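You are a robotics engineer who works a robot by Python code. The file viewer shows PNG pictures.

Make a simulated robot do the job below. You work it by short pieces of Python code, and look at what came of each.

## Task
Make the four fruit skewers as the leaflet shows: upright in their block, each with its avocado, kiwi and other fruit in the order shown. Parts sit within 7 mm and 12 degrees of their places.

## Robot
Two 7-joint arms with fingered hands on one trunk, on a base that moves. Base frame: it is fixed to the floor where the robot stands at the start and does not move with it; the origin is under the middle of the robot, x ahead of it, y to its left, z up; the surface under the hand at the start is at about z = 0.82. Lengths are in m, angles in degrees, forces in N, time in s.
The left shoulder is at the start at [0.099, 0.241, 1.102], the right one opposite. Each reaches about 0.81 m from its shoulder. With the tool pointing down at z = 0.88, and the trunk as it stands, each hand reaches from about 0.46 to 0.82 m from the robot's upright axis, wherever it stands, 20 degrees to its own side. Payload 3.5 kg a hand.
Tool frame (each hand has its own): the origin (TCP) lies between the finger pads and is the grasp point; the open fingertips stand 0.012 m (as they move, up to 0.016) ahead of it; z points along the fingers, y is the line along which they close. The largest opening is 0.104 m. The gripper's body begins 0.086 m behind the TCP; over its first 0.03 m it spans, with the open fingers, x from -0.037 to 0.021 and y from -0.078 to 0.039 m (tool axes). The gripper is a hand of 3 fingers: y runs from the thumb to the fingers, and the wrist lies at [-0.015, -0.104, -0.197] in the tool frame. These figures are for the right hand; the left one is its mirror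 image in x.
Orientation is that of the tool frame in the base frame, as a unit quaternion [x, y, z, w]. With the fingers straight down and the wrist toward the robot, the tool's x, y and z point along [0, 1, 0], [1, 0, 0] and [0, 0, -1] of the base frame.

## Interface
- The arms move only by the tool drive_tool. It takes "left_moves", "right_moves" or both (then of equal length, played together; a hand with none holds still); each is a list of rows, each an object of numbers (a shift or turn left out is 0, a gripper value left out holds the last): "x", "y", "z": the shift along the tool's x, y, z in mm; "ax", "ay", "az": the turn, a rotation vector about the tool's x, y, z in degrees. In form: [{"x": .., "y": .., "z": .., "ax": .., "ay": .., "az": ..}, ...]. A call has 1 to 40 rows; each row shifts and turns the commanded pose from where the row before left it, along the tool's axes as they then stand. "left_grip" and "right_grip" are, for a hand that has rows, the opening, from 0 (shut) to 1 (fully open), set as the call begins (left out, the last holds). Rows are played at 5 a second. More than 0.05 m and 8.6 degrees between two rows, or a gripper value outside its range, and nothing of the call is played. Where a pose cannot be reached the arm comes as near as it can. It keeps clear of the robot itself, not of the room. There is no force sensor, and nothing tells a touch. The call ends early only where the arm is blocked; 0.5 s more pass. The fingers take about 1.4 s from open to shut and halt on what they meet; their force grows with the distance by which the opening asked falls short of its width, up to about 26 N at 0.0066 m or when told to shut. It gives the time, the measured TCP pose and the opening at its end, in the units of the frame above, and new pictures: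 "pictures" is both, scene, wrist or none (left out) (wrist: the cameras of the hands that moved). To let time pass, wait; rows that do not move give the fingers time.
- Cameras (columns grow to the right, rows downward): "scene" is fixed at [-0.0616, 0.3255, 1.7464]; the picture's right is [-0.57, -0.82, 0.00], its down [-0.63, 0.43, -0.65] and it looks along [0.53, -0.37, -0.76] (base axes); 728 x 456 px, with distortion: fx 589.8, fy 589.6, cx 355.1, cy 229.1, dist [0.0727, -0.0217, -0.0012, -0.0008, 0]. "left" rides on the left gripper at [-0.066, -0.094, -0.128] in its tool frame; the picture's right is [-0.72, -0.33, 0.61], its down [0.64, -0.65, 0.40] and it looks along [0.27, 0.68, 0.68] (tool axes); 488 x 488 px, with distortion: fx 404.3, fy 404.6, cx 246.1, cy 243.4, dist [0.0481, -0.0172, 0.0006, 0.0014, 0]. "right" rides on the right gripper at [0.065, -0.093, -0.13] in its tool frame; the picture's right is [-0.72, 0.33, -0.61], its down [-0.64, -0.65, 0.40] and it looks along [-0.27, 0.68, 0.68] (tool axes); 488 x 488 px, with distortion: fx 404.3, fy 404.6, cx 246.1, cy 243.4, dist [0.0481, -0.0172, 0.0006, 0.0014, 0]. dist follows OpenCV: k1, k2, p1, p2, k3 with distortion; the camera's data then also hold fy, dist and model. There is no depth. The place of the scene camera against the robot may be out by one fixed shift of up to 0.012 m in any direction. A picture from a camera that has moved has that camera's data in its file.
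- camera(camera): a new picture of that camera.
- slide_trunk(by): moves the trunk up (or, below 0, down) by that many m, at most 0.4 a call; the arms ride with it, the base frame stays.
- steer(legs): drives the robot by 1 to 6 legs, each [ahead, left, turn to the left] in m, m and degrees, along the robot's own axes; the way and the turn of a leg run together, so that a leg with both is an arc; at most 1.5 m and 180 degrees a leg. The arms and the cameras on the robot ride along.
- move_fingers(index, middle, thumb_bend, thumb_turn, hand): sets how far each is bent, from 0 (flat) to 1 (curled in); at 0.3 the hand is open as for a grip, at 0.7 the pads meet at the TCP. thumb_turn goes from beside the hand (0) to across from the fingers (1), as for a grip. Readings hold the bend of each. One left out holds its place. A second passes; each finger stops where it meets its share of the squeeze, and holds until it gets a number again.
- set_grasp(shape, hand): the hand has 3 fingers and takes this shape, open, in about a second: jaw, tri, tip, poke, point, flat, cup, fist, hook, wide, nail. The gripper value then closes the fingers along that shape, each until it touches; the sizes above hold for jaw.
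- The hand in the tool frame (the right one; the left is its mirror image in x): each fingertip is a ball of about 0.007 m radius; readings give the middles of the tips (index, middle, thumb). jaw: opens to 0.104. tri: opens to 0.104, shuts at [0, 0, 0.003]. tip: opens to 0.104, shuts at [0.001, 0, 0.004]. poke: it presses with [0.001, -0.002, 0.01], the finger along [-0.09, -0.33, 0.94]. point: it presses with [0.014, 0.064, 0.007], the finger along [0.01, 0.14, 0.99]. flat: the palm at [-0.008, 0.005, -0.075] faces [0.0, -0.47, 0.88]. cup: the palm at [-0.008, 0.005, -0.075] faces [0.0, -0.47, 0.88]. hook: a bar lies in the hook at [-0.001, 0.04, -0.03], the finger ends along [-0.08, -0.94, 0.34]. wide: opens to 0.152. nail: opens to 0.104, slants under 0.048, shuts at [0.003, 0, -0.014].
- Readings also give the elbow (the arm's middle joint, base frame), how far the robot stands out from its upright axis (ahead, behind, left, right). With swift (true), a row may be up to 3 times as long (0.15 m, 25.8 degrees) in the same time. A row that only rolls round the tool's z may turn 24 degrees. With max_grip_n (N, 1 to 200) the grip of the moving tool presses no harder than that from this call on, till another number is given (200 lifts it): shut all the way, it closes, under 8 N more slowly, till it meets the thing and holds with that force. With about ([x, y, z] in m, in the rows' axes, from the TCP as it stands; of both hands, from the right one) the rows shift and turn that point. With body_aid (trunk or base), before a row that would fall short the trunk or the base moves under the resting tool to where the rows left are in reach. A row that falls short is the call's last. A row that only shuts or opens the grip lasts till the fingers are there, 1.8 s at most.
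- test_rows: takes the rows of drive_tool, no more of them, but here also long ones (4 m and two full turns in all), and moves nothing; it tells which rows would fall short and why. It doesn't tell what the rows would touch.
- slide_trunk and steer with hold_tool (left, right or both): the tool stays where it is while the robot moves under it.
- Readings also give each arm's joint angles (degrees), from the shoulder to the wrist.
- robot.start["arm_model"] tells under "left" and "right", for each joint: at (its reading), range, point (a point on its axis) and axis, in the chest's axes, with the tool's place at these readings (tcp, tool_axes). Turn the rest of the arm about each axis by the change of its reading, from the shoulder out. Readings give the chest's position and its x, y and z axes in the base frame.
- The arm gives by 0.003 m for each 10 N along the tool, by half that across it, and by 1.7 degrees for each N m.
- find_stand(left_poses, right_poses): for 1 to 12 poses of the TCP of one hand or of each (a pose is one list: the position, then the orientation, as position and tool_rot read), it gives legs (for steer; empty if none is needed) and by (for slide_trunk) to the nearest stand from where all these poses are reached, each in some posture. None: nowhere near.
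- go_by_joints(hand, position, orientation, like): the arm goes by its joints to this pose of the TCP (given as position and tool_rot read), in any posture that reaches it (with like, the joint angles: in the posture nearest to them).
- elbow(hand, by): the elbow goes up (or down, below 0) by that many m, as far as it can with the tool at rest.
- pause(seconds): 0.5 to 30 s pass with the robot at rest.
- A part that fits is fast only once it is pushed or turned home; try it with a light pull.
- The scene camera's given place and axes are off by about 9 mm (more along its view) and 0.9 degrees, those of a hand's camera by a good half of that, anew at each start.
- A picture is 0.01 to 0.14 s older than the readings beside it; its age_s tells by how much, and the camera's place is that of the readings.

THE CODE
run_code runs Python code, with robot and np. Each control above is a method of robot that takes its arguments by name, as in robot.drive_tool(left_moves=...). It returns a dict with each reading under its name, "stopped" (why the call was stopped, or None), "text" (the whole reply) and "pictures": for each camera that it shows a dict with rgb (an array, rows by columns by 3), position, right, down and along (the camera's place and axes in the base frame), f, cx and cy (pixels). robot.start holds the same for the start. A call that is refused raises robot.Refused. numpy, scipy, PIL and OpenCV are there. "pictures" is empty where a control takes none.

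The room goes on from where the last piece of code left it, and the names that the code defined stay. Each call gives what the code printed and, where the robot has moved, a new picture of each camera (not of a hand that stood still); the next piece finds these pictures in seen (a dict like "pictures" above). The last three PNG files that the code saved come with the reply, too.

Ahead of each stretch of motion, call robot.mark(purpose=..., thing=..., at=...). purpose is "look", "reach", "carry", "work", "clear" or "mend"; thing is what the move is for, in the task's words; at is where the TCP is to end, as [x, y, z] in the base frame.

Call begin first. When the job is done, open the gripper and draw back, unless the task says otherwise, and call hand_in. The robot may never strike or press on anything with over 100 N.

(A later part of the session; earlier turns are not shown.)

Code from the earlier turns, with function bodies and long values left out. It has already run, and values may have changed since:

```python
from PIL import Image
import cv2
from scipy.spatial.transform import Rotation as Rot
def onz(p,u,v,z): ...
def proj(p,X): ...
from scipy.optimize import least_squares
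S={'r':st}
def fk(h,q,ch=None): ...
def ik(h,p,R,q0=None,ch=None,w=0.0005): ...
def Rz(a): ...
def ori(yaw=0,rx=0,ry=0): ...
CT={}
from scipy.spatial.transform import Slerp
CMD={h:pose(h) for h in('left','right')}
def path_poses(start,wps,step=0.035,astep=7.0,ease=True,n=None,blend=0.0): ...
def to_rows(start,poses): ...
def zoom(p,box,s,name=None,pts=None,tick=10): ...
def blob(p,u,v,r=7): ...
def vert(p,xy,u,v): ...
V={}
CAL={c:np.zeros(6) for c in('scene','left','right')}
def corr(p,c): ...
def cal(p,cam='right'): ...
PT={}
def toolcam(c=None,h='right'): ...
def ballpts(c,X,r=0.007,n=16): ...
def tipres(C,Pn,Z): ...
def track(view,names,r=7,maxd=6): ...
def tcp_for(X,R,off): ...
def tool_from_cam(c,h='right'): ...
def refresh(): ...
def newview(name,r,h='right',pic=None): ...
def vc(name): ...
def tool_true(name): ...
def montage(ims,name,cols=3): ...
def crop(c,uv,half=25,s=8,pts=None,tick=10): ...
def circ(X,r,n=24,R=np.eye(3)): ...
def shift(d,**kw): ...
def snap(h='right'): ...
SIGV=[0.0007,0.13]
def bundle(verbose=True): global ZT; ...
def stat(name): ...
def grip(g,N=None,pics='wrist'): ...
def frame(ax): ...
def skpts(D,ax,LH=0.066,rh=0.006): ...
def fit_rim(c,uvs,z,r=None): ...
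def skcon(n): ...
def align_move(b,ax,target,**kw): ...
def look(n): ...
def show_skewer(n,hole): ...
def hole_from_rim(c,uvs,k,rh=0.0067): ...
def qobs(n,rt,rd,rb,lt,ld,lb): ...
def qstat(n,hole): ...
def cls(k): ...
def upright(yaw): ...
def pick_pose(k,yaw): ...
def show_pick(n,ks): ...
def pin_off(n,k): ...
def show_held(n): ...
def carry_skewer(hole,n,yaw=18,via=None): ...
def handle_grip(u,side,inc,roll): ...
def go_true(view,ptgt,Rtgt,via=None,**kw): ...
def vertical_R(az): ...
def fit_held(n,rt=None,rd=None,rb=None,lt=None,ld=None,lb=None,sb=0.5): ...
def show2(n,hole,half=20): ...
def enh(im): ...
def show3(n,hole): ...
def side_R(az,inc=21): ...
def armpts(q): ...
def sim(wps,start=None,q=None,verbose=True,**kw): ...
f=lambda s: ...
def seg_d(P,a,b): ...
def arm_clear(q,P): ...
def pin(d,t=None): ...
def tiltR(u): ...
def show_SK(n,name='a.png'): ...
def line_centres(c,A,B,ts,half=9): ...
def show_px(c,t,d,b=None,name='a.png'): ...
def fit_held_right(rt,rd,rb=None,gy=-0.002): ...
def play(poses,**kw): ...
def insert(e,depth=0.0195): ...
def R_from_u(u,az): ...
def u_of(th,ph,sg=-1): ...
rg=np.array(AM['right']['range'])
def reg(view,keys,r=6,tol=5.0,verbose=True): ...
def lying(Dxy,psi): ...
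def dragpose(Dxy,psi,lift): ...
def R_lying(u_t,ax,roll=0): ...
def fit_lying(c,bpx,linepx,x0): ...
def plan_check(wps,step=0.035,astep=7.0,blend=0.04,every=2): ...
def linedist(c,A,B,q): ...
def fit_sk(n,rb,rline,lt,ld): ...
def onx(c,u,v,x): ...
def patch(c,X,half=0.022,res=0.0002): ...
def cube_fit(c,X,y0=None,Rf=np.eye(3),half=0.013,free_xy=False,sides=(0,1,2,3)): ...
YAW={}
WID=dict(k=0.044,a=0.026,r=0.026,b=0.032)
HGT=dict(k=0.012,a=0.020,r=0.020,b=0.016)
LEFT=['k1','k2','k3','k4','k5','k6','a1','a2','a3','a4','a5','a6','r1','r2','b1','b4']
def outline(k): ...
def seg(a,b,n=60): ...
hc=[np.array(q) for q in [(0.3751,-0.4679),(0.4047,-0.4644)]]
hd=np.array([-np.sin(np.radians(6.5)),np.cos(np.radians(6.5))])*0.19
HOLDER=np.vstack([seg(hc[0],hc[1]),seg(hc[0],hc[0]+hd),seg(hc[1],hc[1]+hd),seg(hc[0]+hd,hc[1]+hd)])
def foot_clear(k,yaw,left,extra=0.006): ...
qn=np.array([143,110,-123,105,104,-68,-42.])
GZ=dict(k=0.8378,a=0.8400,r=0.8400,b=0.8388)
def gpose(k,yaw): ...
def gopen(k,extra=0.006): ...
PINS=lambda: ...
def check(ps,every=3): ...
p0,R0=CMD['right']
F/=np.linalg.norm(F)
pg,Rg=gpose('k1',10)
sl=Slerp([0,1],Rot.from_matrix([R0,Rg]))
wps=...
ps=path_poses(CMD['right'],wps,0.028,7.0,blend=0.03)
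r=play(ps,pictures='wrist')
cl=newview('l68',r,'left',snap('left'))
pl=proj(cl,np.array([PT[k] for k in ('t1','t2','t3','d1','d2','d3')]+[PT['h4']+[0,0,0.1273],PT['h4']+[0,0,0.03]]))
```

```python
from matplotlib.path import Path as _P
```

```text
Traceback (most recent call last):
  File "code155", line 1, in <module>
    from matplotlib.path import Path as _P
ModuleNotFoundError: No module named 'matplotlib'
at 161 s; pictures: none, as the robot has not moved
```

```python
def handmask(c,tips):
    """pixels that the right hand hides in its own camera"""
    tc=toolcam(); m=np.zeros((488,488),np.uint8); T=np.array(tips)
    cv2.fillPoly(m,[np.array([(335,165),(360,130),(488,150),(488,470),(455,440),(415,350),(300,420),(270,425),(245,400),(245,330),(275,265),(335,215)],np.int32)],1)
    for t,k in zip(T,([0.004,0.035,-0.065],[-0.012,0.035,-0.065],[0.0,-0.05,-0.05])):
        k=np.array(k); mid=t+(k-t)*0.45+[0,np.sign(k[1])*0.008,0]
        for A,B,ra,rb in((t,mid,0.0085,0.011),(mid,k,0.011,0.013)):
            h=cv2.convexHull(np.vstack([ballpts(tc,A,ra)[1:],ballpts(tc,B,rb)[1:]]).astype(np.int32)); cv2.fillConvexPoly(m,h,1)
    return m
def solve_view(name,pts):
    v=V[name]; X=np.array([q[0] for q in pts]); uv=np.array([q[1] for q in pts]); sg=np.array([q[2] for q in pts])[:,None]
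    f=lambda D:np.r_[((proj(corr(v['p'],CAL[v['cam']]+D),X)-uv)/sg).ravel(),D/np.r_[[0.0009]*3,[np.radians(0.13)]*3]]
    s=least_squares(f,np.zeros(6),x_scale=0.001,loss='soft_l1',f_scale=2.0); v['D']=s.x; return (s.fun[:-6].reshape(-1,2)*sg).round(1)
STALE={'k6','a4'}
def reg_tray(name,verbose=True):
    c=vc(name); m=handmask(c,V[name]['r']['right_fingertips']); pts=[]; ks=[]; found={}
    for k in LEFT+['o3','o4']:
        u,v=proj(c,PT[k]); d=np.linalg.norm(PT[k]-c['position']); rad=(0.0067 if k[0]=='o' else 0.0027)*404/d
        if not(rad+3<u<485-rad and rad+3<v<485-rad) or d>0.42: continue
        if m[int(v-rad):int(v+rad)+1,int(u-rad):int(u+rad)+1].mean()>0.15: continue
        b=blob(c,u,v,int(rad*1.7+2)); e=np.hypot(b[0]-u,b[1]-v); ok=e<0.004*404/d+0.5 and 0.9*rad<b[2]<2.6*rad
        if ok:
            found[k]=b[:2]
            if k not in STALE: pts.append((PT[k],b[:2],0.45+0.0003*404/d)); ks.append(k)
        elif verbose: print('skip',k,round(e,1),b[2],round(rad,1))
    if pts:
        res=solve_view(name,pts)
        if verbose: print(dict(zip(ks,res.tolist())))
    for k in STALE&set(found):
        X=onz(vc(name),*found[k],PT[k][2]); print('  stale',k,X.round(4),((X-PT[k])*1000).round(1))
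    return found
f=reg_tray('r68'); p,R=stat('r68'); print(f)
c=vc('r68'); im=np.asarray(c['rgb']).astype(np.uint8).copy(); m=handmask(c,S['r']['right_fingertips']); im[m>0]=im[m>0]//2+np.array([80,0,80],np.uint8)
for k in LEFT:
    u,v=proj(c,PT[k]); cv2.drawMarker(im,(int(round(u)),int(round(v))),(255,255,0),cv2.MARKER_CROSS,5,1)
Image.fromarray(im).resize((976,976),Image.BICUBIC).save('a.png')
```

```text
{'k1': [0.3, -0.4], 'r1': [-0.0, 0.0]}
r68 true [ 0.5654 -0.4148  0.8675] true-cmd mm [-0.6  0.2 -0.3] [ 0.03  0.12 -0.12]
{'k1': (np.float64(188.96), np.float64(340.97)), 'r1': (np.float64(51.55), np.float64(190.57))}
at 161 s; pictures: a.png
```

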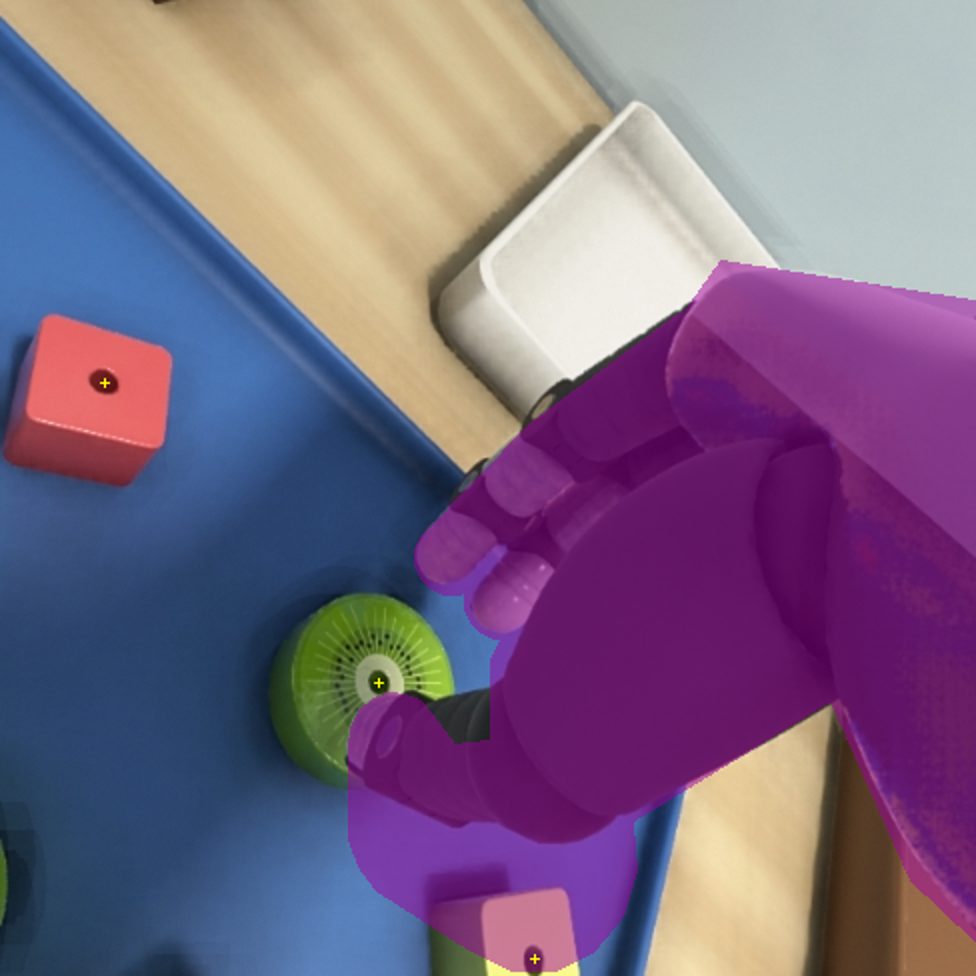

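```python
def handmask(c,tips):
    tc=toolcam(); m=np.zeros((488,488),np.uint8); T=np.array(tips)
    cv2.fillPoly(m,[np.array([(335,165),(360,130),(488,150),(488,470),(455,440),(415,350),(300,420),(270,428),(245,405),(248,330),(275,265),(335,215)],np.int32)],1)
    for t,k in zip(T[:2],([0.004,0.038,-0.065],[-0.012,0.038,-0.065])):
        k=np.array(k); mid=t+(k-t)*0.45+[0,0.009,0]
        for A,B,ra,rb in((t,mid,0.0085,0.011),(mid,k,0.011,0.013)):
            h=cv2.convexHull(np.vstack([ballpts(tc,A,ra)[1:],ballpts(tc,B,rb)[1:]]).astype(np.int32)); cv2.fillConvexPoly(m,h,1)
    a=ballpts(tc,T[2]+[0.001,-0.001,-0.002],0.0095)[1:]; dv=(a[:,1].mean()-365)*0.55
    cv2.fillConvexPoly(m,cv2.convexHull(np.vstack([a,[(255,338+dv),(255,418+dv)]]).astype(np.int32)),1)
    return m
def descend(k,yaw,view,extra=0.006,dz=0.0):
    pg,Rg=gpose(k,yaw); p,R=tool_true(view); e=p-V[view]['cmd'][0]; pt=pg-e+[0,0,dz]; pc,Rc=CMD['right']
    sl=Slerp([0,1],Rot.from_matrix([Rc,Rg])); H=pc[2]-pt[2]
    ps=[(np.r_[pc[:2]+(pt-pc)[:2]*f,pt[2]+H*h],sl(f).as_matrix()) for f,h in((0.5,0.9),(1,0.65),(1,0.33),(1,0.1),(1,0))]
    return play(ps,right_grip=gopen(k,extra),max_grip_n=8,pictures='wrist')
r=descend('k1',10,'r68'); print(r['right_fingertips'])
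c=newview('r69',r); f=reg_tray('r69'); p,R=stat('r69')
print('piece in tool',R.T@(PT['k1']-p),'balls z',[(p+R@np.array(t))[2].round(4) for t in r['right_fingertips']])
```

```text
right t 162.6 stop None p [ 0.5655 -0.4137  0.8366] err mm [-1.2  1.5 -1.5] deg [ 0.    0.   -0.02] w 0.0528 q [99.7, 75.2, -99.2, 97.4, 76.4, -42.4, 18.4]
[[0.0069, 0.0353, 0.0043], [-0.0125, 0.0356, 0.0041], [-0.0004, -0.0358, 0.0032]]
{'k1': [0.4, 0.3], 'r1': [-0.4, 0.0]}
r69 true [ 0.5655 -0.4145  0.8373] true-cmd mm [-1.2  0.7 -0.8] [ 0.02 -0.04 -0.11]
piece in tool [-0.003   0.0005  0.0004] balls z [np.float64(0.833), np.float64(0.8332), np.float64(0.8341)]
at 163 s; pictures: scene, right
```

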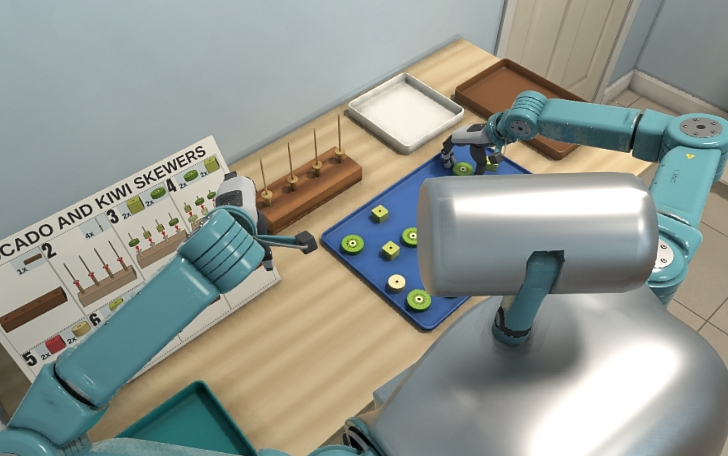

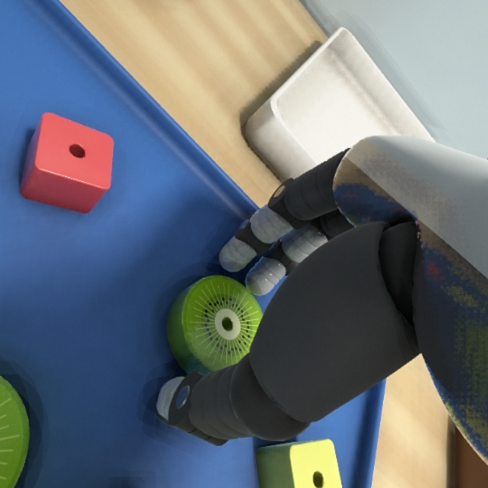

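```python
r=grip(0,N=4); c=newview('r70',r)
```

```text
right t 163.9 stop None p [ 0.5656 -0.4137  0.8367] err mm [-1.1  1.5 -1.4] deg [ 0.    0.   -0.02] w 0.0346 q [99.7, 75.2, -99.2, 97.4, 76.5, -42.4, 18.3]
tips [[0.0066, 0.0256, 0.0034], [-0.0113, 0.0243, 0.0036], [0.0008, -0.0265, 0.0026]] [0.56, 0.56, 0.56, 1.0]
at 164 s; pictures: scene, right
```

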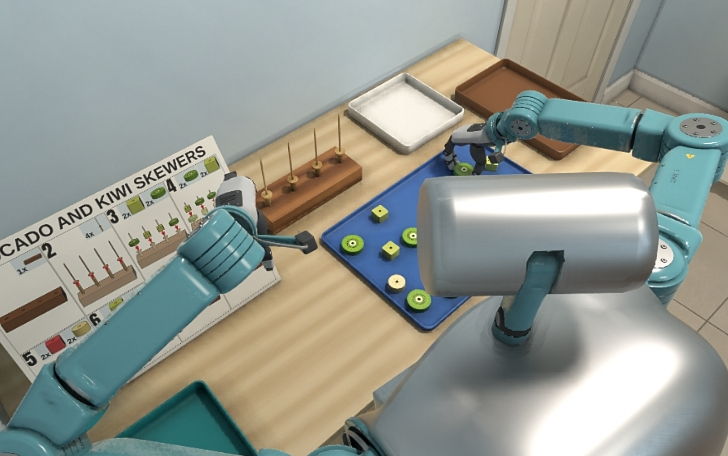

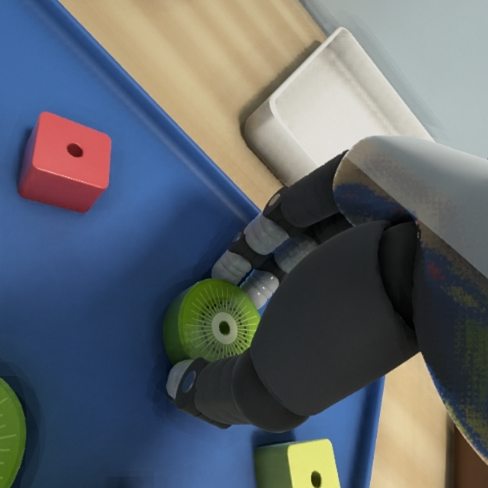

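```python
HELD={}
def in_tool(c_rgb,guess,ztop):
    tc=dict(toolcam()); tc['rgb']=c_rgb; u,v=proj(tc,np.r_[guess[:2],ztop]); b=blob(tc,u,v,11); return onz(tc,b[0],b[1],ztop),b
def take(k,view):
    LEFT.remove(k); reg_tray(view,False); p,R=stat(view); zt=p[2]-PT[k][2]
    X,b=in_tool(V[view]['p']['rgb'],[-0.0025,0],zt); T=np.array(V[view]['r']['right_fingertips'])
    HELD.clear(); HELD.update(k=k,X=X,px=b[:2]); print('hole in tool',X.round(4),[float(x) for x in b],'pad mid y',((T[0,1]+T[1,1])/2+T[2,1]).round(4)/2)
    if k[0] in 'ar':
        tc=dict(toolcam()); tc['rgb']=V[view]['p']['rgb']; HELD['yaw']=cube_fit(tc,X,0,sides=(0,1))[0]; print('yaw in tool',HELD['yaw'])
take('k1','r70')
def held_overlay(view,name=None):
    tc=dict(toolcam()); tc['rgb']=V[view]['p']['rgb']; X=HELD['X']; k=HELD['k'][0]
    if k in 'kb': P=np.vstack([circ(X,WID[k]/2,36),circ(X+[0,0,HGT[k]],WID[k]/2,36)])
    else:
        t=np.linspace(-0.010,0.010,6); s=np.vstack([np.c_[t,t*0+0.013],np.c_[t,t*0-0.013],np.c_[t*0+0.013,t],np.c_[t*0-0.013,t]]); s=np.c_[s,0*s[:,0]]@Rz(HELD['yaw']).T; P=np.vstack([X+s,X+s+[0,0,HGT[k]]])
    return zoom(tc,(150,255,280,385),5,name,proj(tc,np.vstack([X,P])),20)
WID['k']=0.040
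held_overlay('r70','a.png');
```

```text
r70 true [ 0.566  -0.4149  0.8372] true-cmd mm [-0.7  0.3 -0.8] [ 0.   -0.05 -0.11]
hole in tool [-0.0024 -0.002   0.0004] [223.95, 327.67, 12.3] pad mid y -0.00075
at 164 s; pictures: a.png
```

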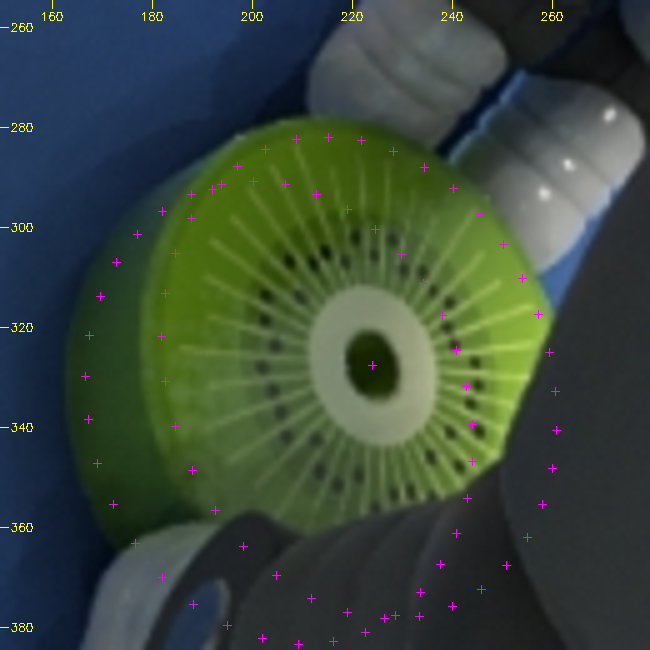

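```python
WID['k']=0.044
ims=[]
for v in ('r69','r70'):
    tc=dict(toolcam()); tc['rgb']=V[v]['p']['rgb']; X=HELD['X'] if v=='r70' else in_tool(tc['rgb'],[-0.0025,0],0.0004)[0]
    pts=np.vstack([ballpts(tc,t) for t in V[v]['r']['right_fingertips']]+[proj(tc,circ(X,0.022,40))])
    ims.append(enh(zoom(tc,(140,225,300,435),5,None,pts,20)))
tc=dict(toolcam()); tc['rgb']=snap('right')['rgb']; ims.append(enh(zoom(tc,(140,225,300,435),5,None,None,20)))
montage(ims,'a.png')
```

```text
at 164 s; pictures: none, as the robot has not moved
```

```python
montage(ims[:2],'b.png'); montage(ims[2:],'c.png')
```

```text
at 164 s; pictures: b.png, c.png
```

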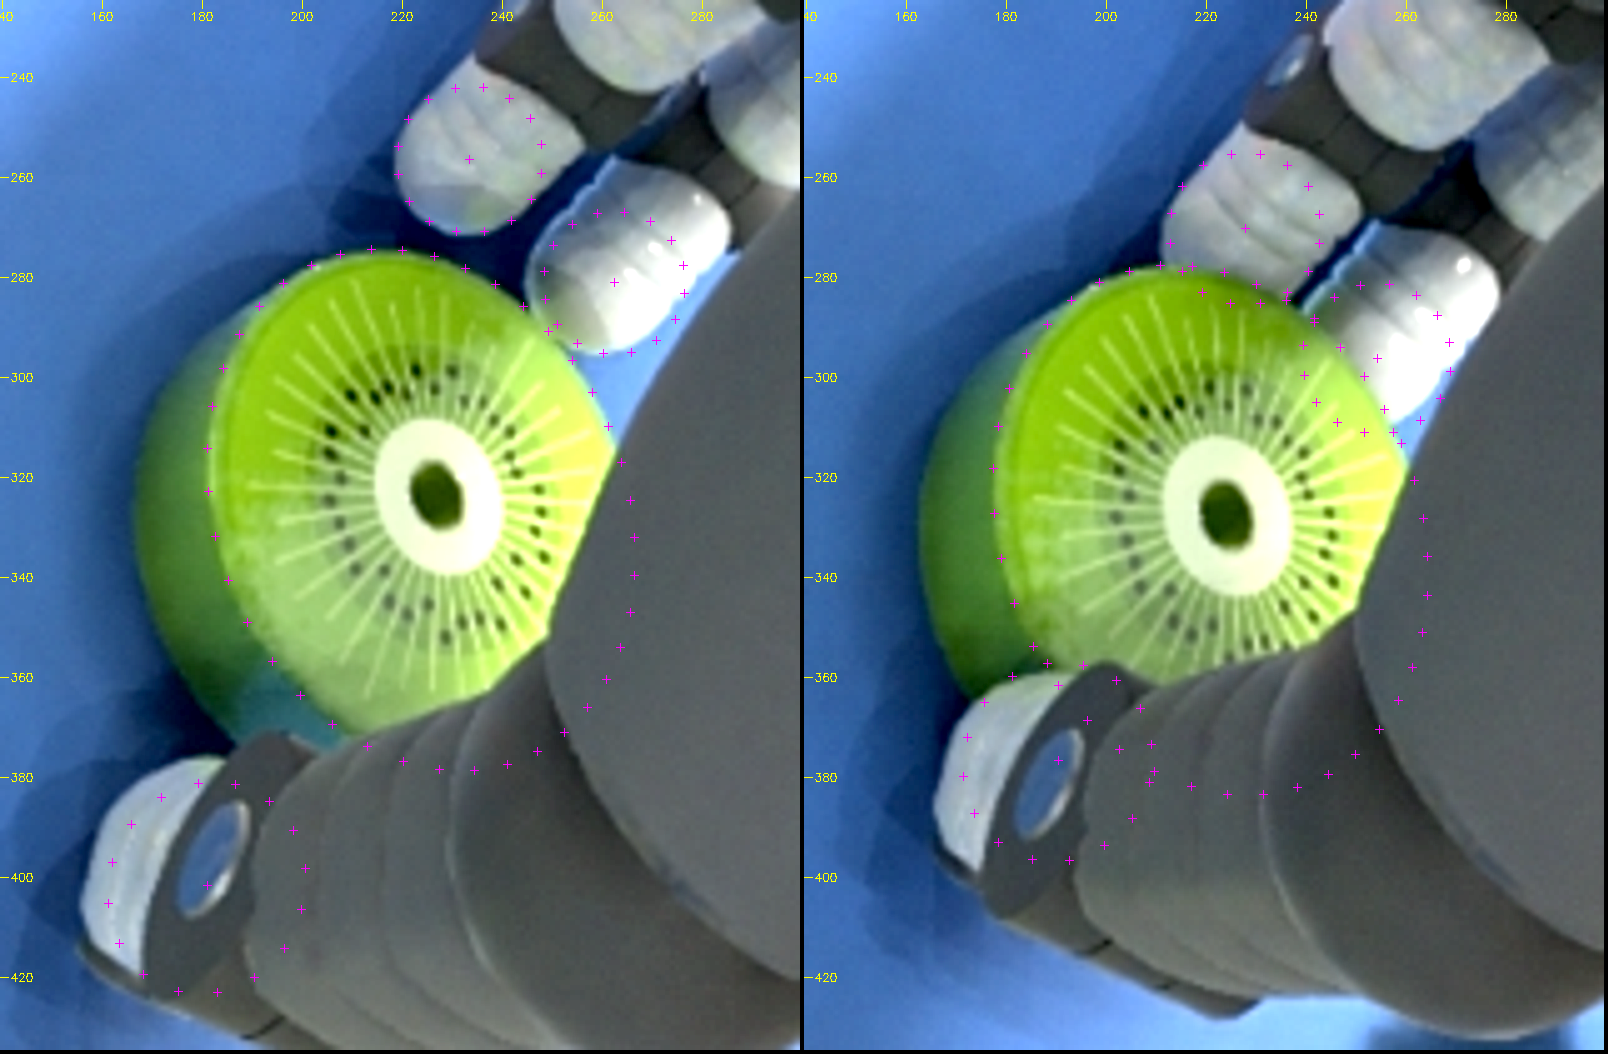

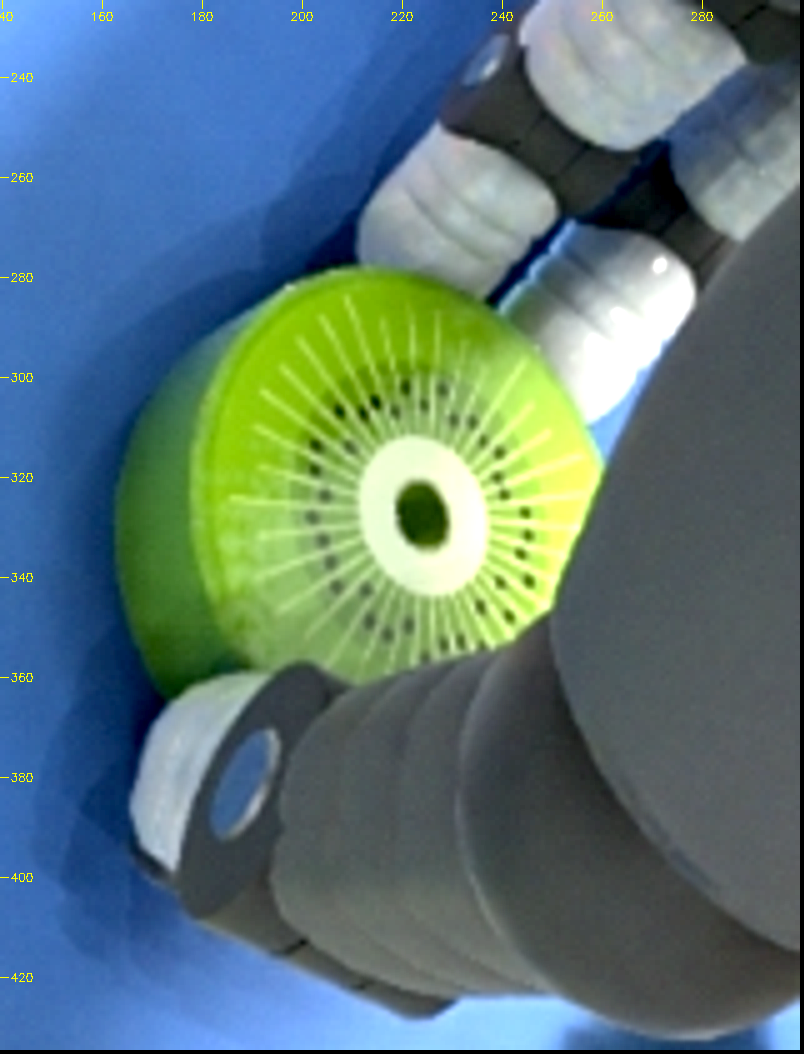

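```python
def edge_search(c,X,T,Rr=5.0,sig=3.0,minc=6.0):
    im=np.asarray(c['rgb']).astype(np.float32); a=proj(c,X); d=proj(c,X+T*0.001)-a; d/=np.linalg.norm(d,axis=1,keepdims=True)+1e-9; n=np.c_[-d[:,1],d[:,0]]
    s=np.arange(-Rr-1,Rr+1.01,0.25); prof=0
    for k in(-2,-1,0,1,2):
        P=(a[:,None]+k*d[:,None]+s[None,:,None]*n[:,None]).astype(np.float32); prof=prof+cv2.remap(im,P[...,0],P[...,1],cv2.INTER_CUBIC)/5
    g=np.linalg.norm(prof[:,8:]-prof[:,:-8],axis=2); ss=s[4:-4]; i=np.argmax(g*np.exp(-ss**2/2/sig**2),1); off=np.zeros(len(a)); ok=np.zeros(len(a),bool)
    for j in range(len(a)):
        m=i[j]
        while m+1<len(ss) and g[j,m+1]>g[j,m]: m+=1
        while m>0 and g[j,m-1]>g[j,m]: m-=1
        if 2<m<len(ss)-3 and g[j,m]>minc:
            lo,hi=max(0,m-5),min(len(ss),m+6); w=np.clip(g[j,lo:hi]-0.7*g[j,m],0,None); off[j]=(w*ss[lo:hi]).sum()/w.sum(); ok[j]=True
    return a+n*off[:,None],n,ok
def occl(c,X,cyls,marg=0.002):
    o=np.array(c['position']); hid=np.zeros(len(X),bool)
    for xy,rr,z0,z1 in cyls:
        for z in np.linspace(z0,z1,max(2,int((z1-z0)/0.002))):
            t=(z-o[2])/(X[:,2]-o[2]); P=o+(X-o)*t[:,None]; hid|=(t>0)&(t<0.995)&(np.linalg.norm(P[:,:2]-xy,axis=1)<rr+marg)
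    return hid
PIN={i:(PT['t%d'%i][:2]+PT['d%d'%i][:2])/2 for i in(1,2,3)}; PIN[4]=PT['h4'][:2].copy()
STACK={i:[] for i in(1,2,3,4)}; ZC=0.8898; ZTIP=0.9872
def top(i): return ZC+sum(HGT[k[0]] for k in STACK[i])
def cyls(skip=None,which=(1,2,3,4)):
    out=[]
    for i in which:
        if skip!=(i,'handle'): out.append((PIN[i],0.006,0.86,0.886))
        if skip!=(i,'collar'): out.append((PIN[i],0.011,0.886,ZC))
        if skip!=(i,'pin'): out.append((PIN[i],0.002,ZC,ZTIP))
        z=ZC
        for k in STACK[i]: out.append((PIN[i],WID[k[0]]/2*(1.3 if k[0] in 'ar' else 1),z,z+HGT[k[0]])); z+=HGT[k[0]]
    return out
BLK=np.array([0.7170,-0.105,5.3,0.120,0.0445])
def block_edges(B,n=40):
    Rb=Rz(B[2]); C=np.array([B[0],B[1],0.8598]); X=[];T=[]
    for sgn in(-1,1):
        for t in np.linspace(-0.94,0.94,n): X.append(C+Rb@[sgn*B[4],t*B[3],0]); T.append(Rb[:,1])
        for t in np.linspace(-0.88,0.88,n//2): X.append(C+Rb@[t*B[4],sgn*B[3],0]); T.append(Rb[:,0])
    return np.array(X),np.array(T)
def visible(name,X,cy,extra_mask=None):
    c=vc(name); uv=proj(c,X); ok=(uv.min(1)>8)&(uv.max(1)<479)
    if V[name]['cam']=='right':
        m=handmask(c,V[name]['r']['right_fingertips'])
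        if extra_mask is not None: m=m|extra_mask
        m=cv2.dilate(m,np.ones((13,13),np.uint8)); ii=np.clip(uv.round().astype(int),0,487); ok&=m[ii[:,1],ii[:,0]]==0
    return ok&~occl(c,X,cy)
data=[]
for v,wh in [('r7',()),('r8',()),('r9',(1,)),('r15',(1,)),('r20',(1,)),('r21',(1,)),('r41',(1,2)),('r42',(1,2)),('r64',(1,2,3)),('l68',(1,2,3,4)),('r28',(1,2)),('r16',(1,)),('r1',())]:
    if 'D' not in V[v] or 'r' not in V[v]: print('no',v); continue
    X,T=block_edges(BLK); ok=visible(v,X,cyls(which=wh)); 
    if ok.sum()<5: print('few',v); continue
    q,n,g=edge_search(vc(v),X[ok],T[ok]); idx=np.where(ok)[0][g]; data.append((v,idx,q[g],n[g]))
def fb(B,det=False):
    X,_=block_edges(B); o=[((proj(vc(v),X[idx])-q)*n).sum(1) for v,idx,q,n in data]; return o if det else np.concatenate(o)
s=least_squares(fb,BLK,x_scale=[.001,.001,1,.001,.001],loss='cauchy',f_scale=0.5); BLK=s.x; print(BLK)
for (v,idx,_,_),e in zip(data,fb(BLK,True)):
    print(v,[(int(m.sum()),round(float(np.median(e[m])),2),round(float(np.median(np.abs(e[m]-np.median(e[m])))),2)) for m in [(idx<40),(idx>=40)&(idx<60),(idx>=60)&(idx<100),idx>=100] if m.sum()])
```

```text
no l68
no r28
[ 0.7173 -0.105   5.3336  0.1201  0.0449]
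r7 [(6, -0.24, 0.35), (22, 0.09, 0.08), (20, 0.0, 0.11)]
r8 [(5, -0.8, 0.67), (18, -0.19, 0.13), (20, 0.04, 0.1)]
r9 [(5, -0.85, 0.24), (14, -0.46, 0.06), (20, 0.22, 0.13)]
r15 [(10, -1.1, 0.13), (36, -0.19, 0.11), (12, -0.55, 0.06)]
r20 [(7, 0.77, 0.23), (6, 0.61, 0.01), (3, -0.37, 0.01)]
r21 [(9, 0.49, 0.23), (6, 1.3, 0.03), (3, -1.48, 0.02)]
r41 [(9, -0.1, 0.37), (15, 0.33, 0.02), (1, 0.19, 0.0)]
r42 [(12, 0.86, 0.33), (16, 1.05, 0.04)]
r64 [(40, 0.02, 0.14), (20, 0.11, 0.36), (34, 0.03, 0.02), (17, 0.23, 0.06)]
r16 [(9, -0.22, 0.32), (15, -0.06, 0.05)]
r1 [(39, -0.02, 0.04), (19, -0.49, 1.06), (38, -0.03, 0.02)]
at 164 s; pictures: none, as the robot has not moved
```

```python
BYAW=5.33
NAME=dict(k='kiwi slice',a='avocado cube',r='red fruit cube',b='banana slice')
def over(i,gap,yaw=None):
    R=ori((BYAW+HELD.get('yaw',0.0)) if yaw is None else yaw); bot=HELD['X']+[0,0,HGT[HELD['k'][0]]]
    return np.r_[PIN[i],ZTIP+gap]-R@bot,R
def carry_path(i,gap=0.007,yaw=None,bias=np.zeros(3)):
    pc,Rc=CMD['right']; pe,Re=over(i,gap,yaw); pe=pe+bias; sl=Slerp([0,1],Rot.from_matrix([Rc,Re]))
    d=(pc-pe)*[1,1,0]; d/=np.linalg.norm(d); d=d*0.4+np.array([-1,0,0])*0.6; d/=np.linalg.norm(d)
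    wps=[(pc+[0,0,0.045],Rc),(pe+d*0.075+[0,0,0.018],sl(0.85).as_matrix()),(pe+[0,0,0.02],Re),(pe,Re)]
    ps=path_poses(CMD['right'],wps,0.032,7.5,blend=0.03)
    return [(pc+[0,0,0.004],Rc)]+ps[:-1]+[(pe+[0,0,0.004],Re),ps[-1]]
ps=carry_path(4); check(ps,3)
robot.mark(purpose='carry',thing='kiwi slice onto the fourth skewer',at=np.r_[ps[-1][0][:2],0.921].round(4).tolist())
r=play(ps,pictures='wrist'); print(r['right_fingertips'])
c=newview('r71',r,'right',snap('right')); cl=newview('l71',r,'left',snap('left'))
zoom(cl,(340,40,480,200),6,'a.png',None,10);
```

```text
0 [ 0.567 -0.415  0.842] [100  75 -99  97  77 -43  18] elb [ 0.2  -0.53  1.09] camz 0.972 clr 0.24 0.0
3 [ 0.578 -0.392  0.9  ] [106  73 -96  99  78 -53  21] elb [ 0.21 -0.52  1.11] camz 1.03 clr 0.215 0.0
6 [ 0.61  -0.324  0.951] [112  62 -94  97  76 -61  32] elb [ 0.27 -0.49  1.13] camz 1.08 clr 0.15 0.0
9 [ 0.643 -0.256  1.002] [116  48 -92  89  77 -68  38] elb [ 0.32 -0.45  1.15] camz 1.131 clr 0.114 0.0
12 [ 0.706 -0.207  1.026] [117  31 -91  66  79 -69  33] elb [ 0.37 -0.37  1.17] camz 1.155 clr 0.093 0.0
15 [ 0.728 -0.198  1.007] [114  26 -91  58  79 -66  30] elb [ 0.38 -0.35  1.16] camz 1.136 clr 0.069 0.0
every row is in reach
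right t 167.6 stop None p [ 0.7278 -0.1985  1.0068] err mm [ 0.1 -0.3  0.2] deg [0.08 0.08 0.1 ] w 0.0353 q [115.2, 25.5, -92.7, 57.5, 80.6, -65.5, 29.4]
[[0.0059, 0.0236, 0.0039], [-0.0113, 0.0243, 0.0036], [-0.0003, -0.028, 0.0031]]
at 168 s; pictures: scene, right, a.png
```

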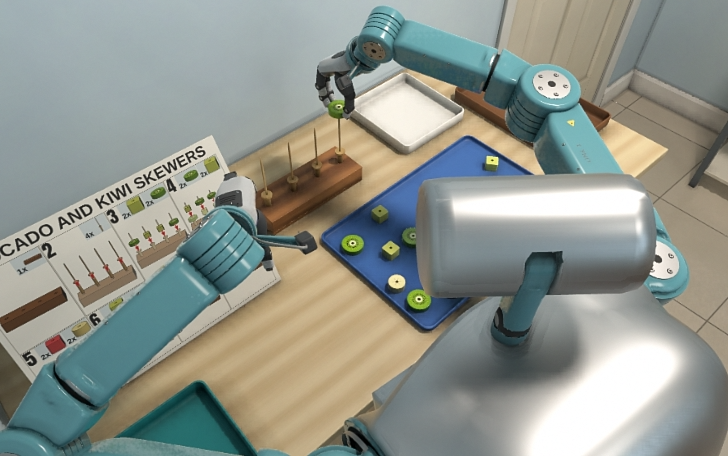

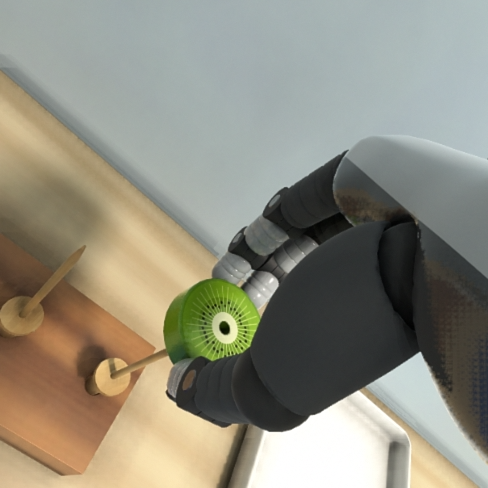

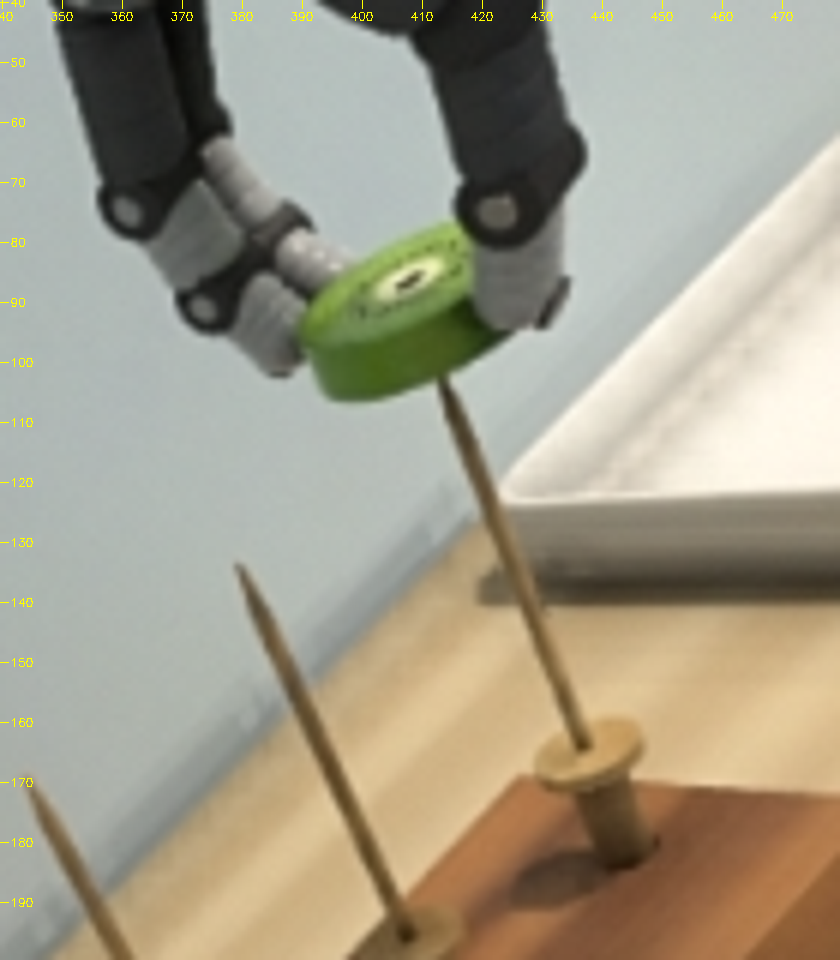

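```python
def held_mask():
    m=np.zeros((488,488),np.uint8)
    if HELD:
        k=HELD['k'][0]; rr=WID[k]/2*(1.32 if k in 'ar' else 1.03); P=proj(toolcam(),np.vstack([circ(HELD['X'],rr,24),circ(HELD['X']+[0,0,HGT[k]],rr,24)]))
        cv2.fillConvexPoly(m,cv2.convexHull(P.astype(np.int32)),1)
    return m
def sk_samples(c,i,xy,lean):
    """model edge points of skewer i: pin sides, collar rim, handle sides"""
    ax=lambda z:np.r_[xy+lean*(z-0.93),z]; d=xy-c['position'][:2]; d/=np.linalg.norm(d); s=np.r_[-d[1],d[0],0]; U=np.array([0,0,1.]); X=[];T=[];K=[]
    for z in np.arange(0.894,0.974,0.004):
        for sg in(-1,1): X.append(ax(z)+sg*0.002*s); T.append(U); K.append('pin')
    for a in np.linspace(0,2*np.pi,28,endpoint=False):
        X.append(ax(ZC)+0.011*np.array([np.cos(a),np.sin(a),0])); T.append(np.array([-np.sin(a),np.cos(a),0])); K.append('collar')
    return np.array(X),np.array(T),np.array(K)
def reg_block(name,show=None):
    v=V[name]; v['D']=np.zeros(6); hm=held_mask() if v['cam']=='right' else None; ids=[1,2,3,4]
    x=np.zeros(6+16); XB,TB=block_edges(BLK,60)
    def un(x): return x[:6],{i:PIN[i]+x[6+4*j:8+4*j] for j,i in enumerate(ids)},{i:x[8+4*j:10+4*j] for j,i in enumerate(ids)}
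    for it,(Rr,sig) in enumerate([(6,4),(3,2),(2.5,1.5)]):
        D,XY,LE=un(x); v['D']=D; c=vc(name); ok=visible(name,XB,cyls(),hm); q,n,g=edge_search(c,XB[ok],TB[ok],Rr,sig); mb=(np.where(ok)[0][g],q[g],n[g]); ms={}
        for i in ids:
            X,T,K=sk_samples(c,i,XY[i],LE[i]); ok=np.zeros(len(X),bool)
            for kind in('pin','collar'):
                m=K==kind; ok[m]=visible(name,X[m],[y for y in cyls((i,kind)) if not(y[0] is PIN[i] and y[3]<=ZC)],hm)
            if it==0: ok&=K=='collar'
            if ok.sum()>3:
                q,n,g=edge_search(c,X[ok],T[ok],Rr,sig); ms[i]=(np.where(ok)[0][g],q[g],n[g])
        def f(x,det=False):
            D,XY,LE=un(x); cc=corr(v['p'],CAL[v['cam']]+D); o={'blk':((proj(cc,XB[mb[0]])-mb[1])*mb[2]).sum(1)/1.2}
            for i,(idx,q,n) in ms.items(): o[i]=((proj(cc,sk_samples(c,i,XY[i],LE[i])[0][idx])-q)*n).sum(1)/0.8
            if det: return o
            return np.concatenate(list(o.values())+[D/np.r_[[0.0009]*3,[np.radians(0.13)]*3]]+[x[6+4*j:10+4*j]/[0.0005,0.0005,0.005,0.005] for j in range(4)])
        s=least_squares(f,x,x_scale=0.001,loss='soft_l1',f_scale=1.0); x=s.x
    D,XY,LE=un(x); v['D']=D; c=vc(name); o=f(x,True)
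    info={k:(len(e),round(float(np.median(np.abs(e))),2)) for k,e in o.items() if len(e)}
    pts=np.vstack([proj(c,XB[mb[0]])]+[proj(c,sk_samples(c,i,XY[i],LE[i])[0][idx]) for i,(idx,_,_) in ms.items() if len(idx)])
    return XY,LE,info,pts
def aim(n,i,show=True):
    name='r%s'%n; rgb=V[name]['p']['rgb']; X,b=in_tool(rgb,HELD['X'],HELD['X'][2]); dpx=np.array(b[:2])-HELD['px']; HELD['X']=X; HELD['px']=np.array(b[:2])
    if HELD['k'][0] in 'ar':
        tc=dict(toolcam()); tc['rgb']=rgb; HELD['yaw']=cube_fit(tc,X,0,sides=(0,1))[0]
    XY,LE,info,pts=reg_block(name); p,R=tool_true(name); k=HELD['k'][0]; tp=p+R@X; bot=p+R@(X+[0,0,HGT[k]]); tip=XY[i]+LE[i]*(ZTIP-0.93)
    e=np.r_[bot[:2]-tip,bot[2]-ZTIP]; yaw=np.degrees(np.arctan2(R[1,1],R[0,1]))
    print('hole moved px',dpx.round(1),'X',X.round(4),'fit',info,'true-cmd',((p-V[name]['cmd'][0])*1000).round(1),'D',(V[name]['D'][:3]*1000).round(1))
    print('pin shift mm',((XY[i]-PIN[i])*1000).round(1),'lean',np.degrees(LE[i]).round(2),'ERR mm',(e*1000).round(1),'cube yaw',round(yaw-HELD.get('yaw',0),1) if k in 'ar' else None)
    cl=vc('l%s'%n); dl=V['l65']['D']; cl=corr(V['l65']['p'],CAL['left']+dl); cl=dict(cl); cl['rgb']=V['l%s'%n]['p']['rgb']
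    if show:
        c=vc(name); P=proj(cl,np.array([tp,np.r_[tip,ZTIP],np.r_[XY[i],0.95],np.r_[XY[i],top(i)]]))
        montage([zoom(c,(0,200,288,488),2.5,None,np.vstack([pts,proj(c,tp)]),0),held_overlay(name),crop(cl,P[1]+[3,0],36,10,P,10)],'a.png')
    HELD.update(XY=XY,LE=LE,e=e); return e
e=aim(71,4)
```

```text
hole moved px [ 0.1 -0.1] X [-0.0024 -0.0019  0.0004] fit {'blk': (65, 0.07), 3: (56, 0.24), 4: (51, 0.29)} true-cmd [-1.3 -0.1  0.7] D [-0.5  0.3 -1.7]
pin shift mm [ 0.1 -0.1] lean [-0.02  0.01] ERR mm [-1.4  0.   7.7] cube yaw None
at 168 s; pictures: none, as the robot has not moved
```

```python
_montage=montage
def montage(ims,name,cols=3):
    _montage(ims,name,cols); im=Image.open(name)
    if im.width>1900: im.resize((1900,int(im.height*1900/im.width)),Image.LANCZOS).save(name)
e=aim(71,4)
```

```text
hole moved px [0. 0.] X [-0.0024 -0.0019  0.0004] fit {'blk': (65, 0.07), 3: (56, 0.24), 4: (51, 0.29)} true-cmd [-1.3 -0.1  0.7] D [-0.5  0.3 -1.7]
pin shift mm [ 0.1 -0.1] lean [-0.02  0.01] ERR mm [-1.4  0.   7.7] cube yaw None
at 168 s; pictures: a.png
```

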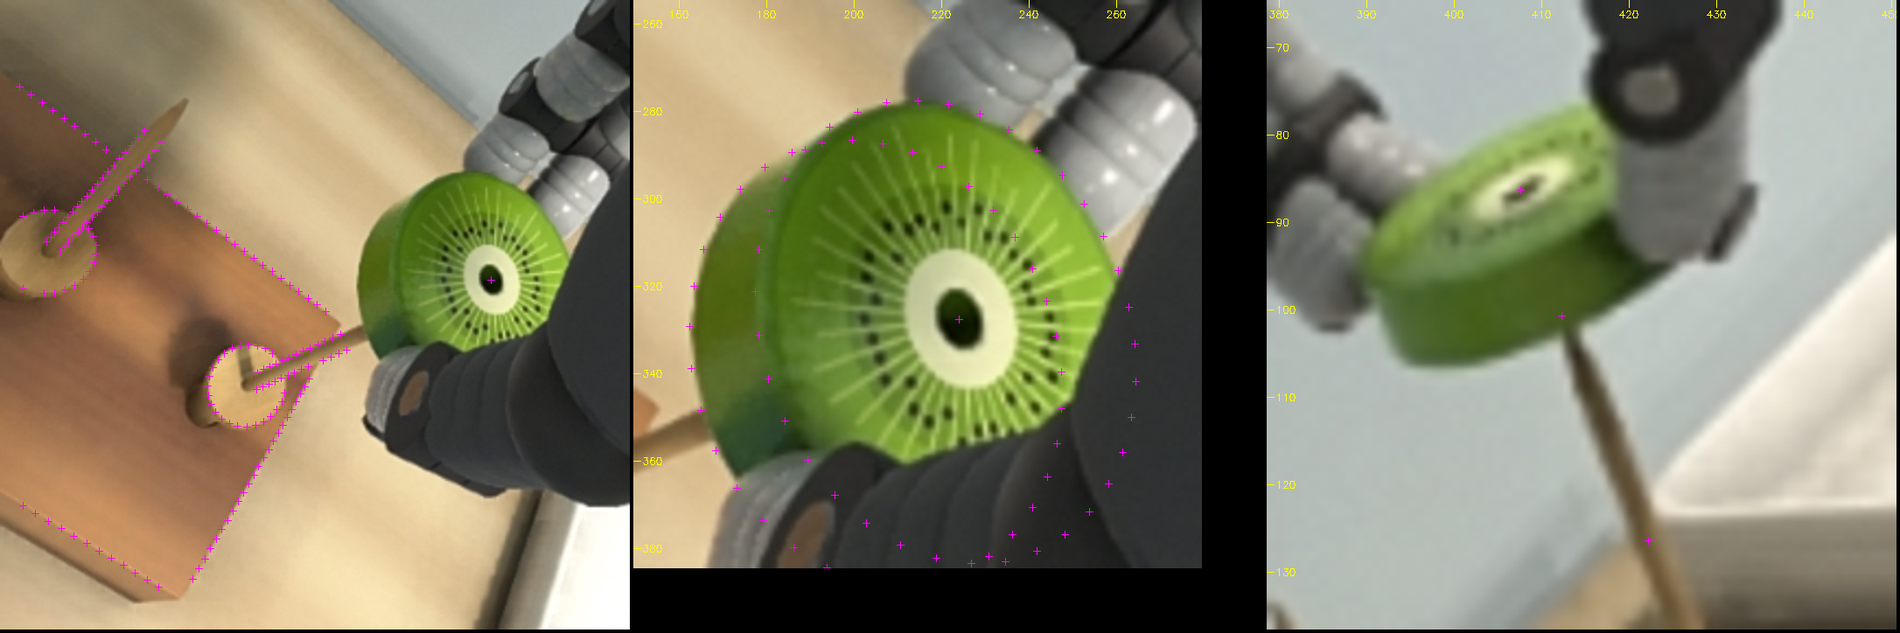

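```python
NV=[72]
def engage(i,e,depth=0.004,dyaw=0.0):
    pc,Rc=CMD['right']; d=np.r_[-e[:2],0]; tot=e[2]+depth; hx=pc+Rc@HELD['X']; Rn=Rz(dyaw)@Rc; pn=hx-Rn@HELD['X']+d
    robot.mark(purpose='work',thing=NAME[HELD['k'][0]]+' threaded on skewer %d'%i,at=np.r_[pn[:2],max(0.921,top(i)+0.015)].round(4).tolist())
    r=play([(pn-[0,0,z],Rn) for z in(0.002,e[2]-0.002,e[2]+0.001,tot)]); n=NV[0]; NV[0]+=1; look(n); return n
n=engage(4,e); e=aim(n,4)
```

```text
right t 168.9 stop None p [ 0.7293 -0.1977  0.9954] err mm [0.2 0.5 0.5] deg [0.08 0.08 0.18] w 0.036 q [114.0, 25.6, -92.8, 57.8, 79.8, -64.3, 29.9]
hole moved px [0.7 0.8] X [-0.0028 -0.002   0.0004] fit {'blk': (65, 0.08), 3: (59, 0.25), 4: (47, 0.26)} true-cmd [-0.4  0.4  1. ] D [-0.2  0.2 -0.7]
pin shift mm [ 0.2 -0.1] lean [-0.06 -0.01] ERR mm [ 0.8  0.1 -3.7] cube yaw None
at 169 s; pictures: scene, right, a.png
```

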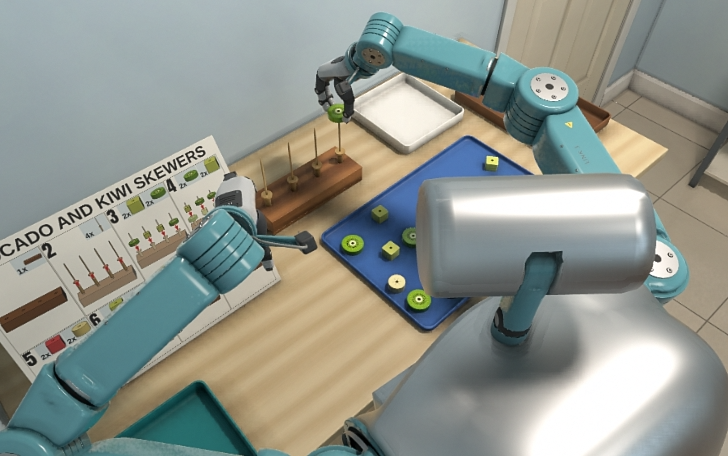

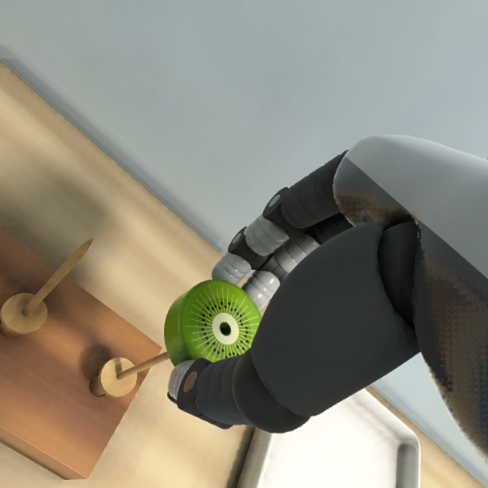

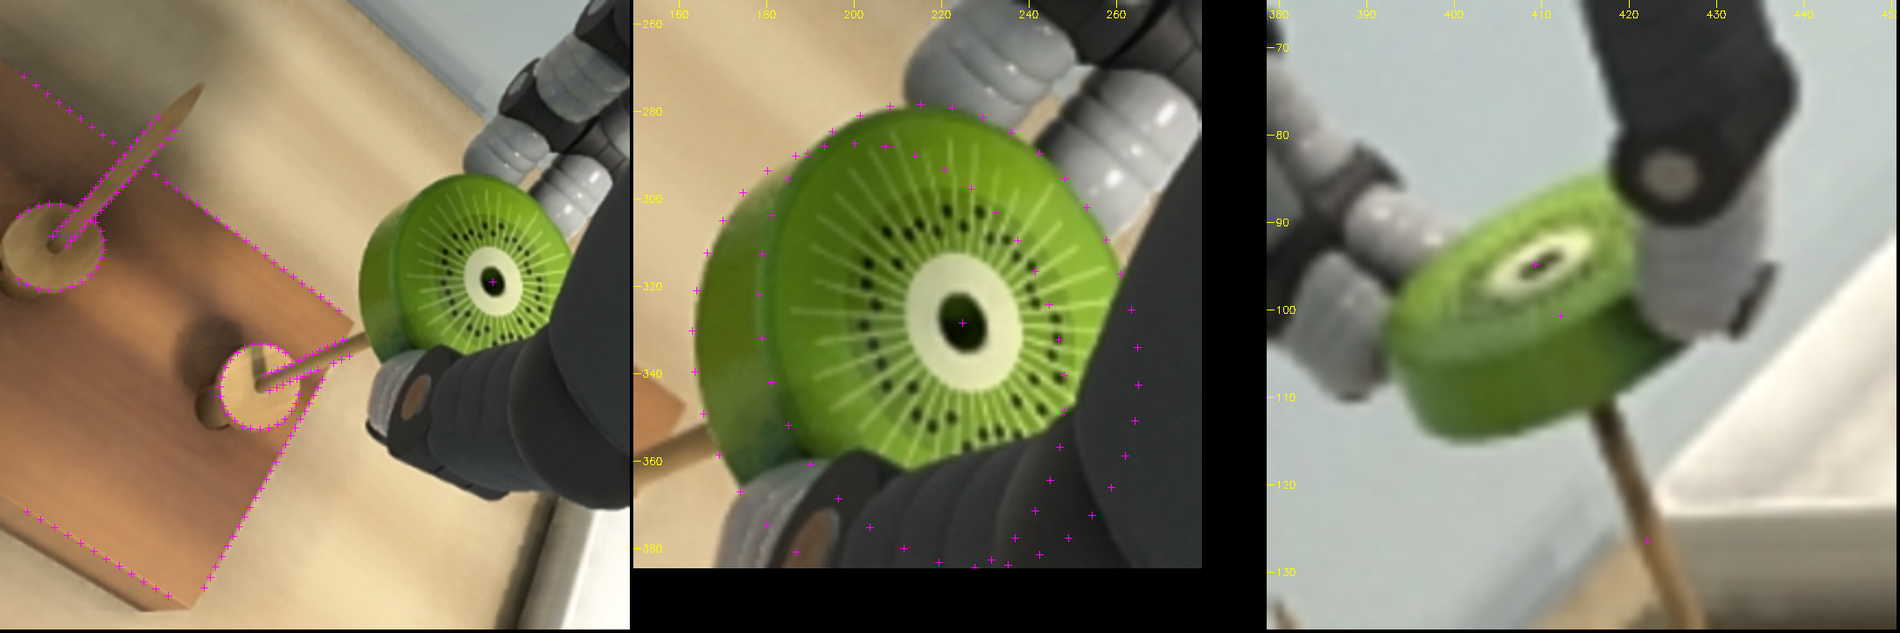

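```python
def slide(i,e,zmin=0.921,gap=0.002):
    pc,Rc=CMD['right']; zbot=ZTIP+e[2]; ztrue=zbot+HELD['X'][2]+HGT[HELD['k'][0]]; dz=min(zbot-(top(i)+gap),ztrue-zmin); d=np.r_[-e[:2]*0.7,0]
    n=max(3,int(np.ceil((dz-0.012)/0.018))+2); w=np.ones(n); w[0]=0.45; w[-1]=0.35; zs=np.cumsum(w)/w.sum()*dz
    print('slide',round(dz,4),'left to fall',round(zbot-dz-top(i),4))
    r=play([(pc+d-[0,0,z],Rc) for z in zs]); n=NV[0]; NV[0]+=1; look(n); return n
PIN[4]=HELD['XY'][4].copy(); PIN[3]=HELD['XY'][3].copy()
n=slide(4,e); e=aim(n,4)
```

```text
slide 0.0749 left to fall 0.0188
right t 170.3 stop None p [ 0.7288 -0.1961  0.9191] err mm [ 0.3  2.1 -0.9] deg [0.08 0.08 0.18] w 0.036 q [106.4, 27.4, -93.9, 61.9, 73.8, -57.8, 34.8]
hole moved px [ 3.6 -1.4] X [-0.004  -0.0004  0.0004] fit {'blk': (53, 0.14), 3: (60, 0.36)} true-cmd [-0.4  1.1 -0.3] D [ 0.8  0.4 -0.2]
pin shift mm [0. 0.] lean [0. 0.] ERR mm [  2.   -0.4 -79.8] cube yaw None
at 170 s; pictures: scene, right, a.png
```

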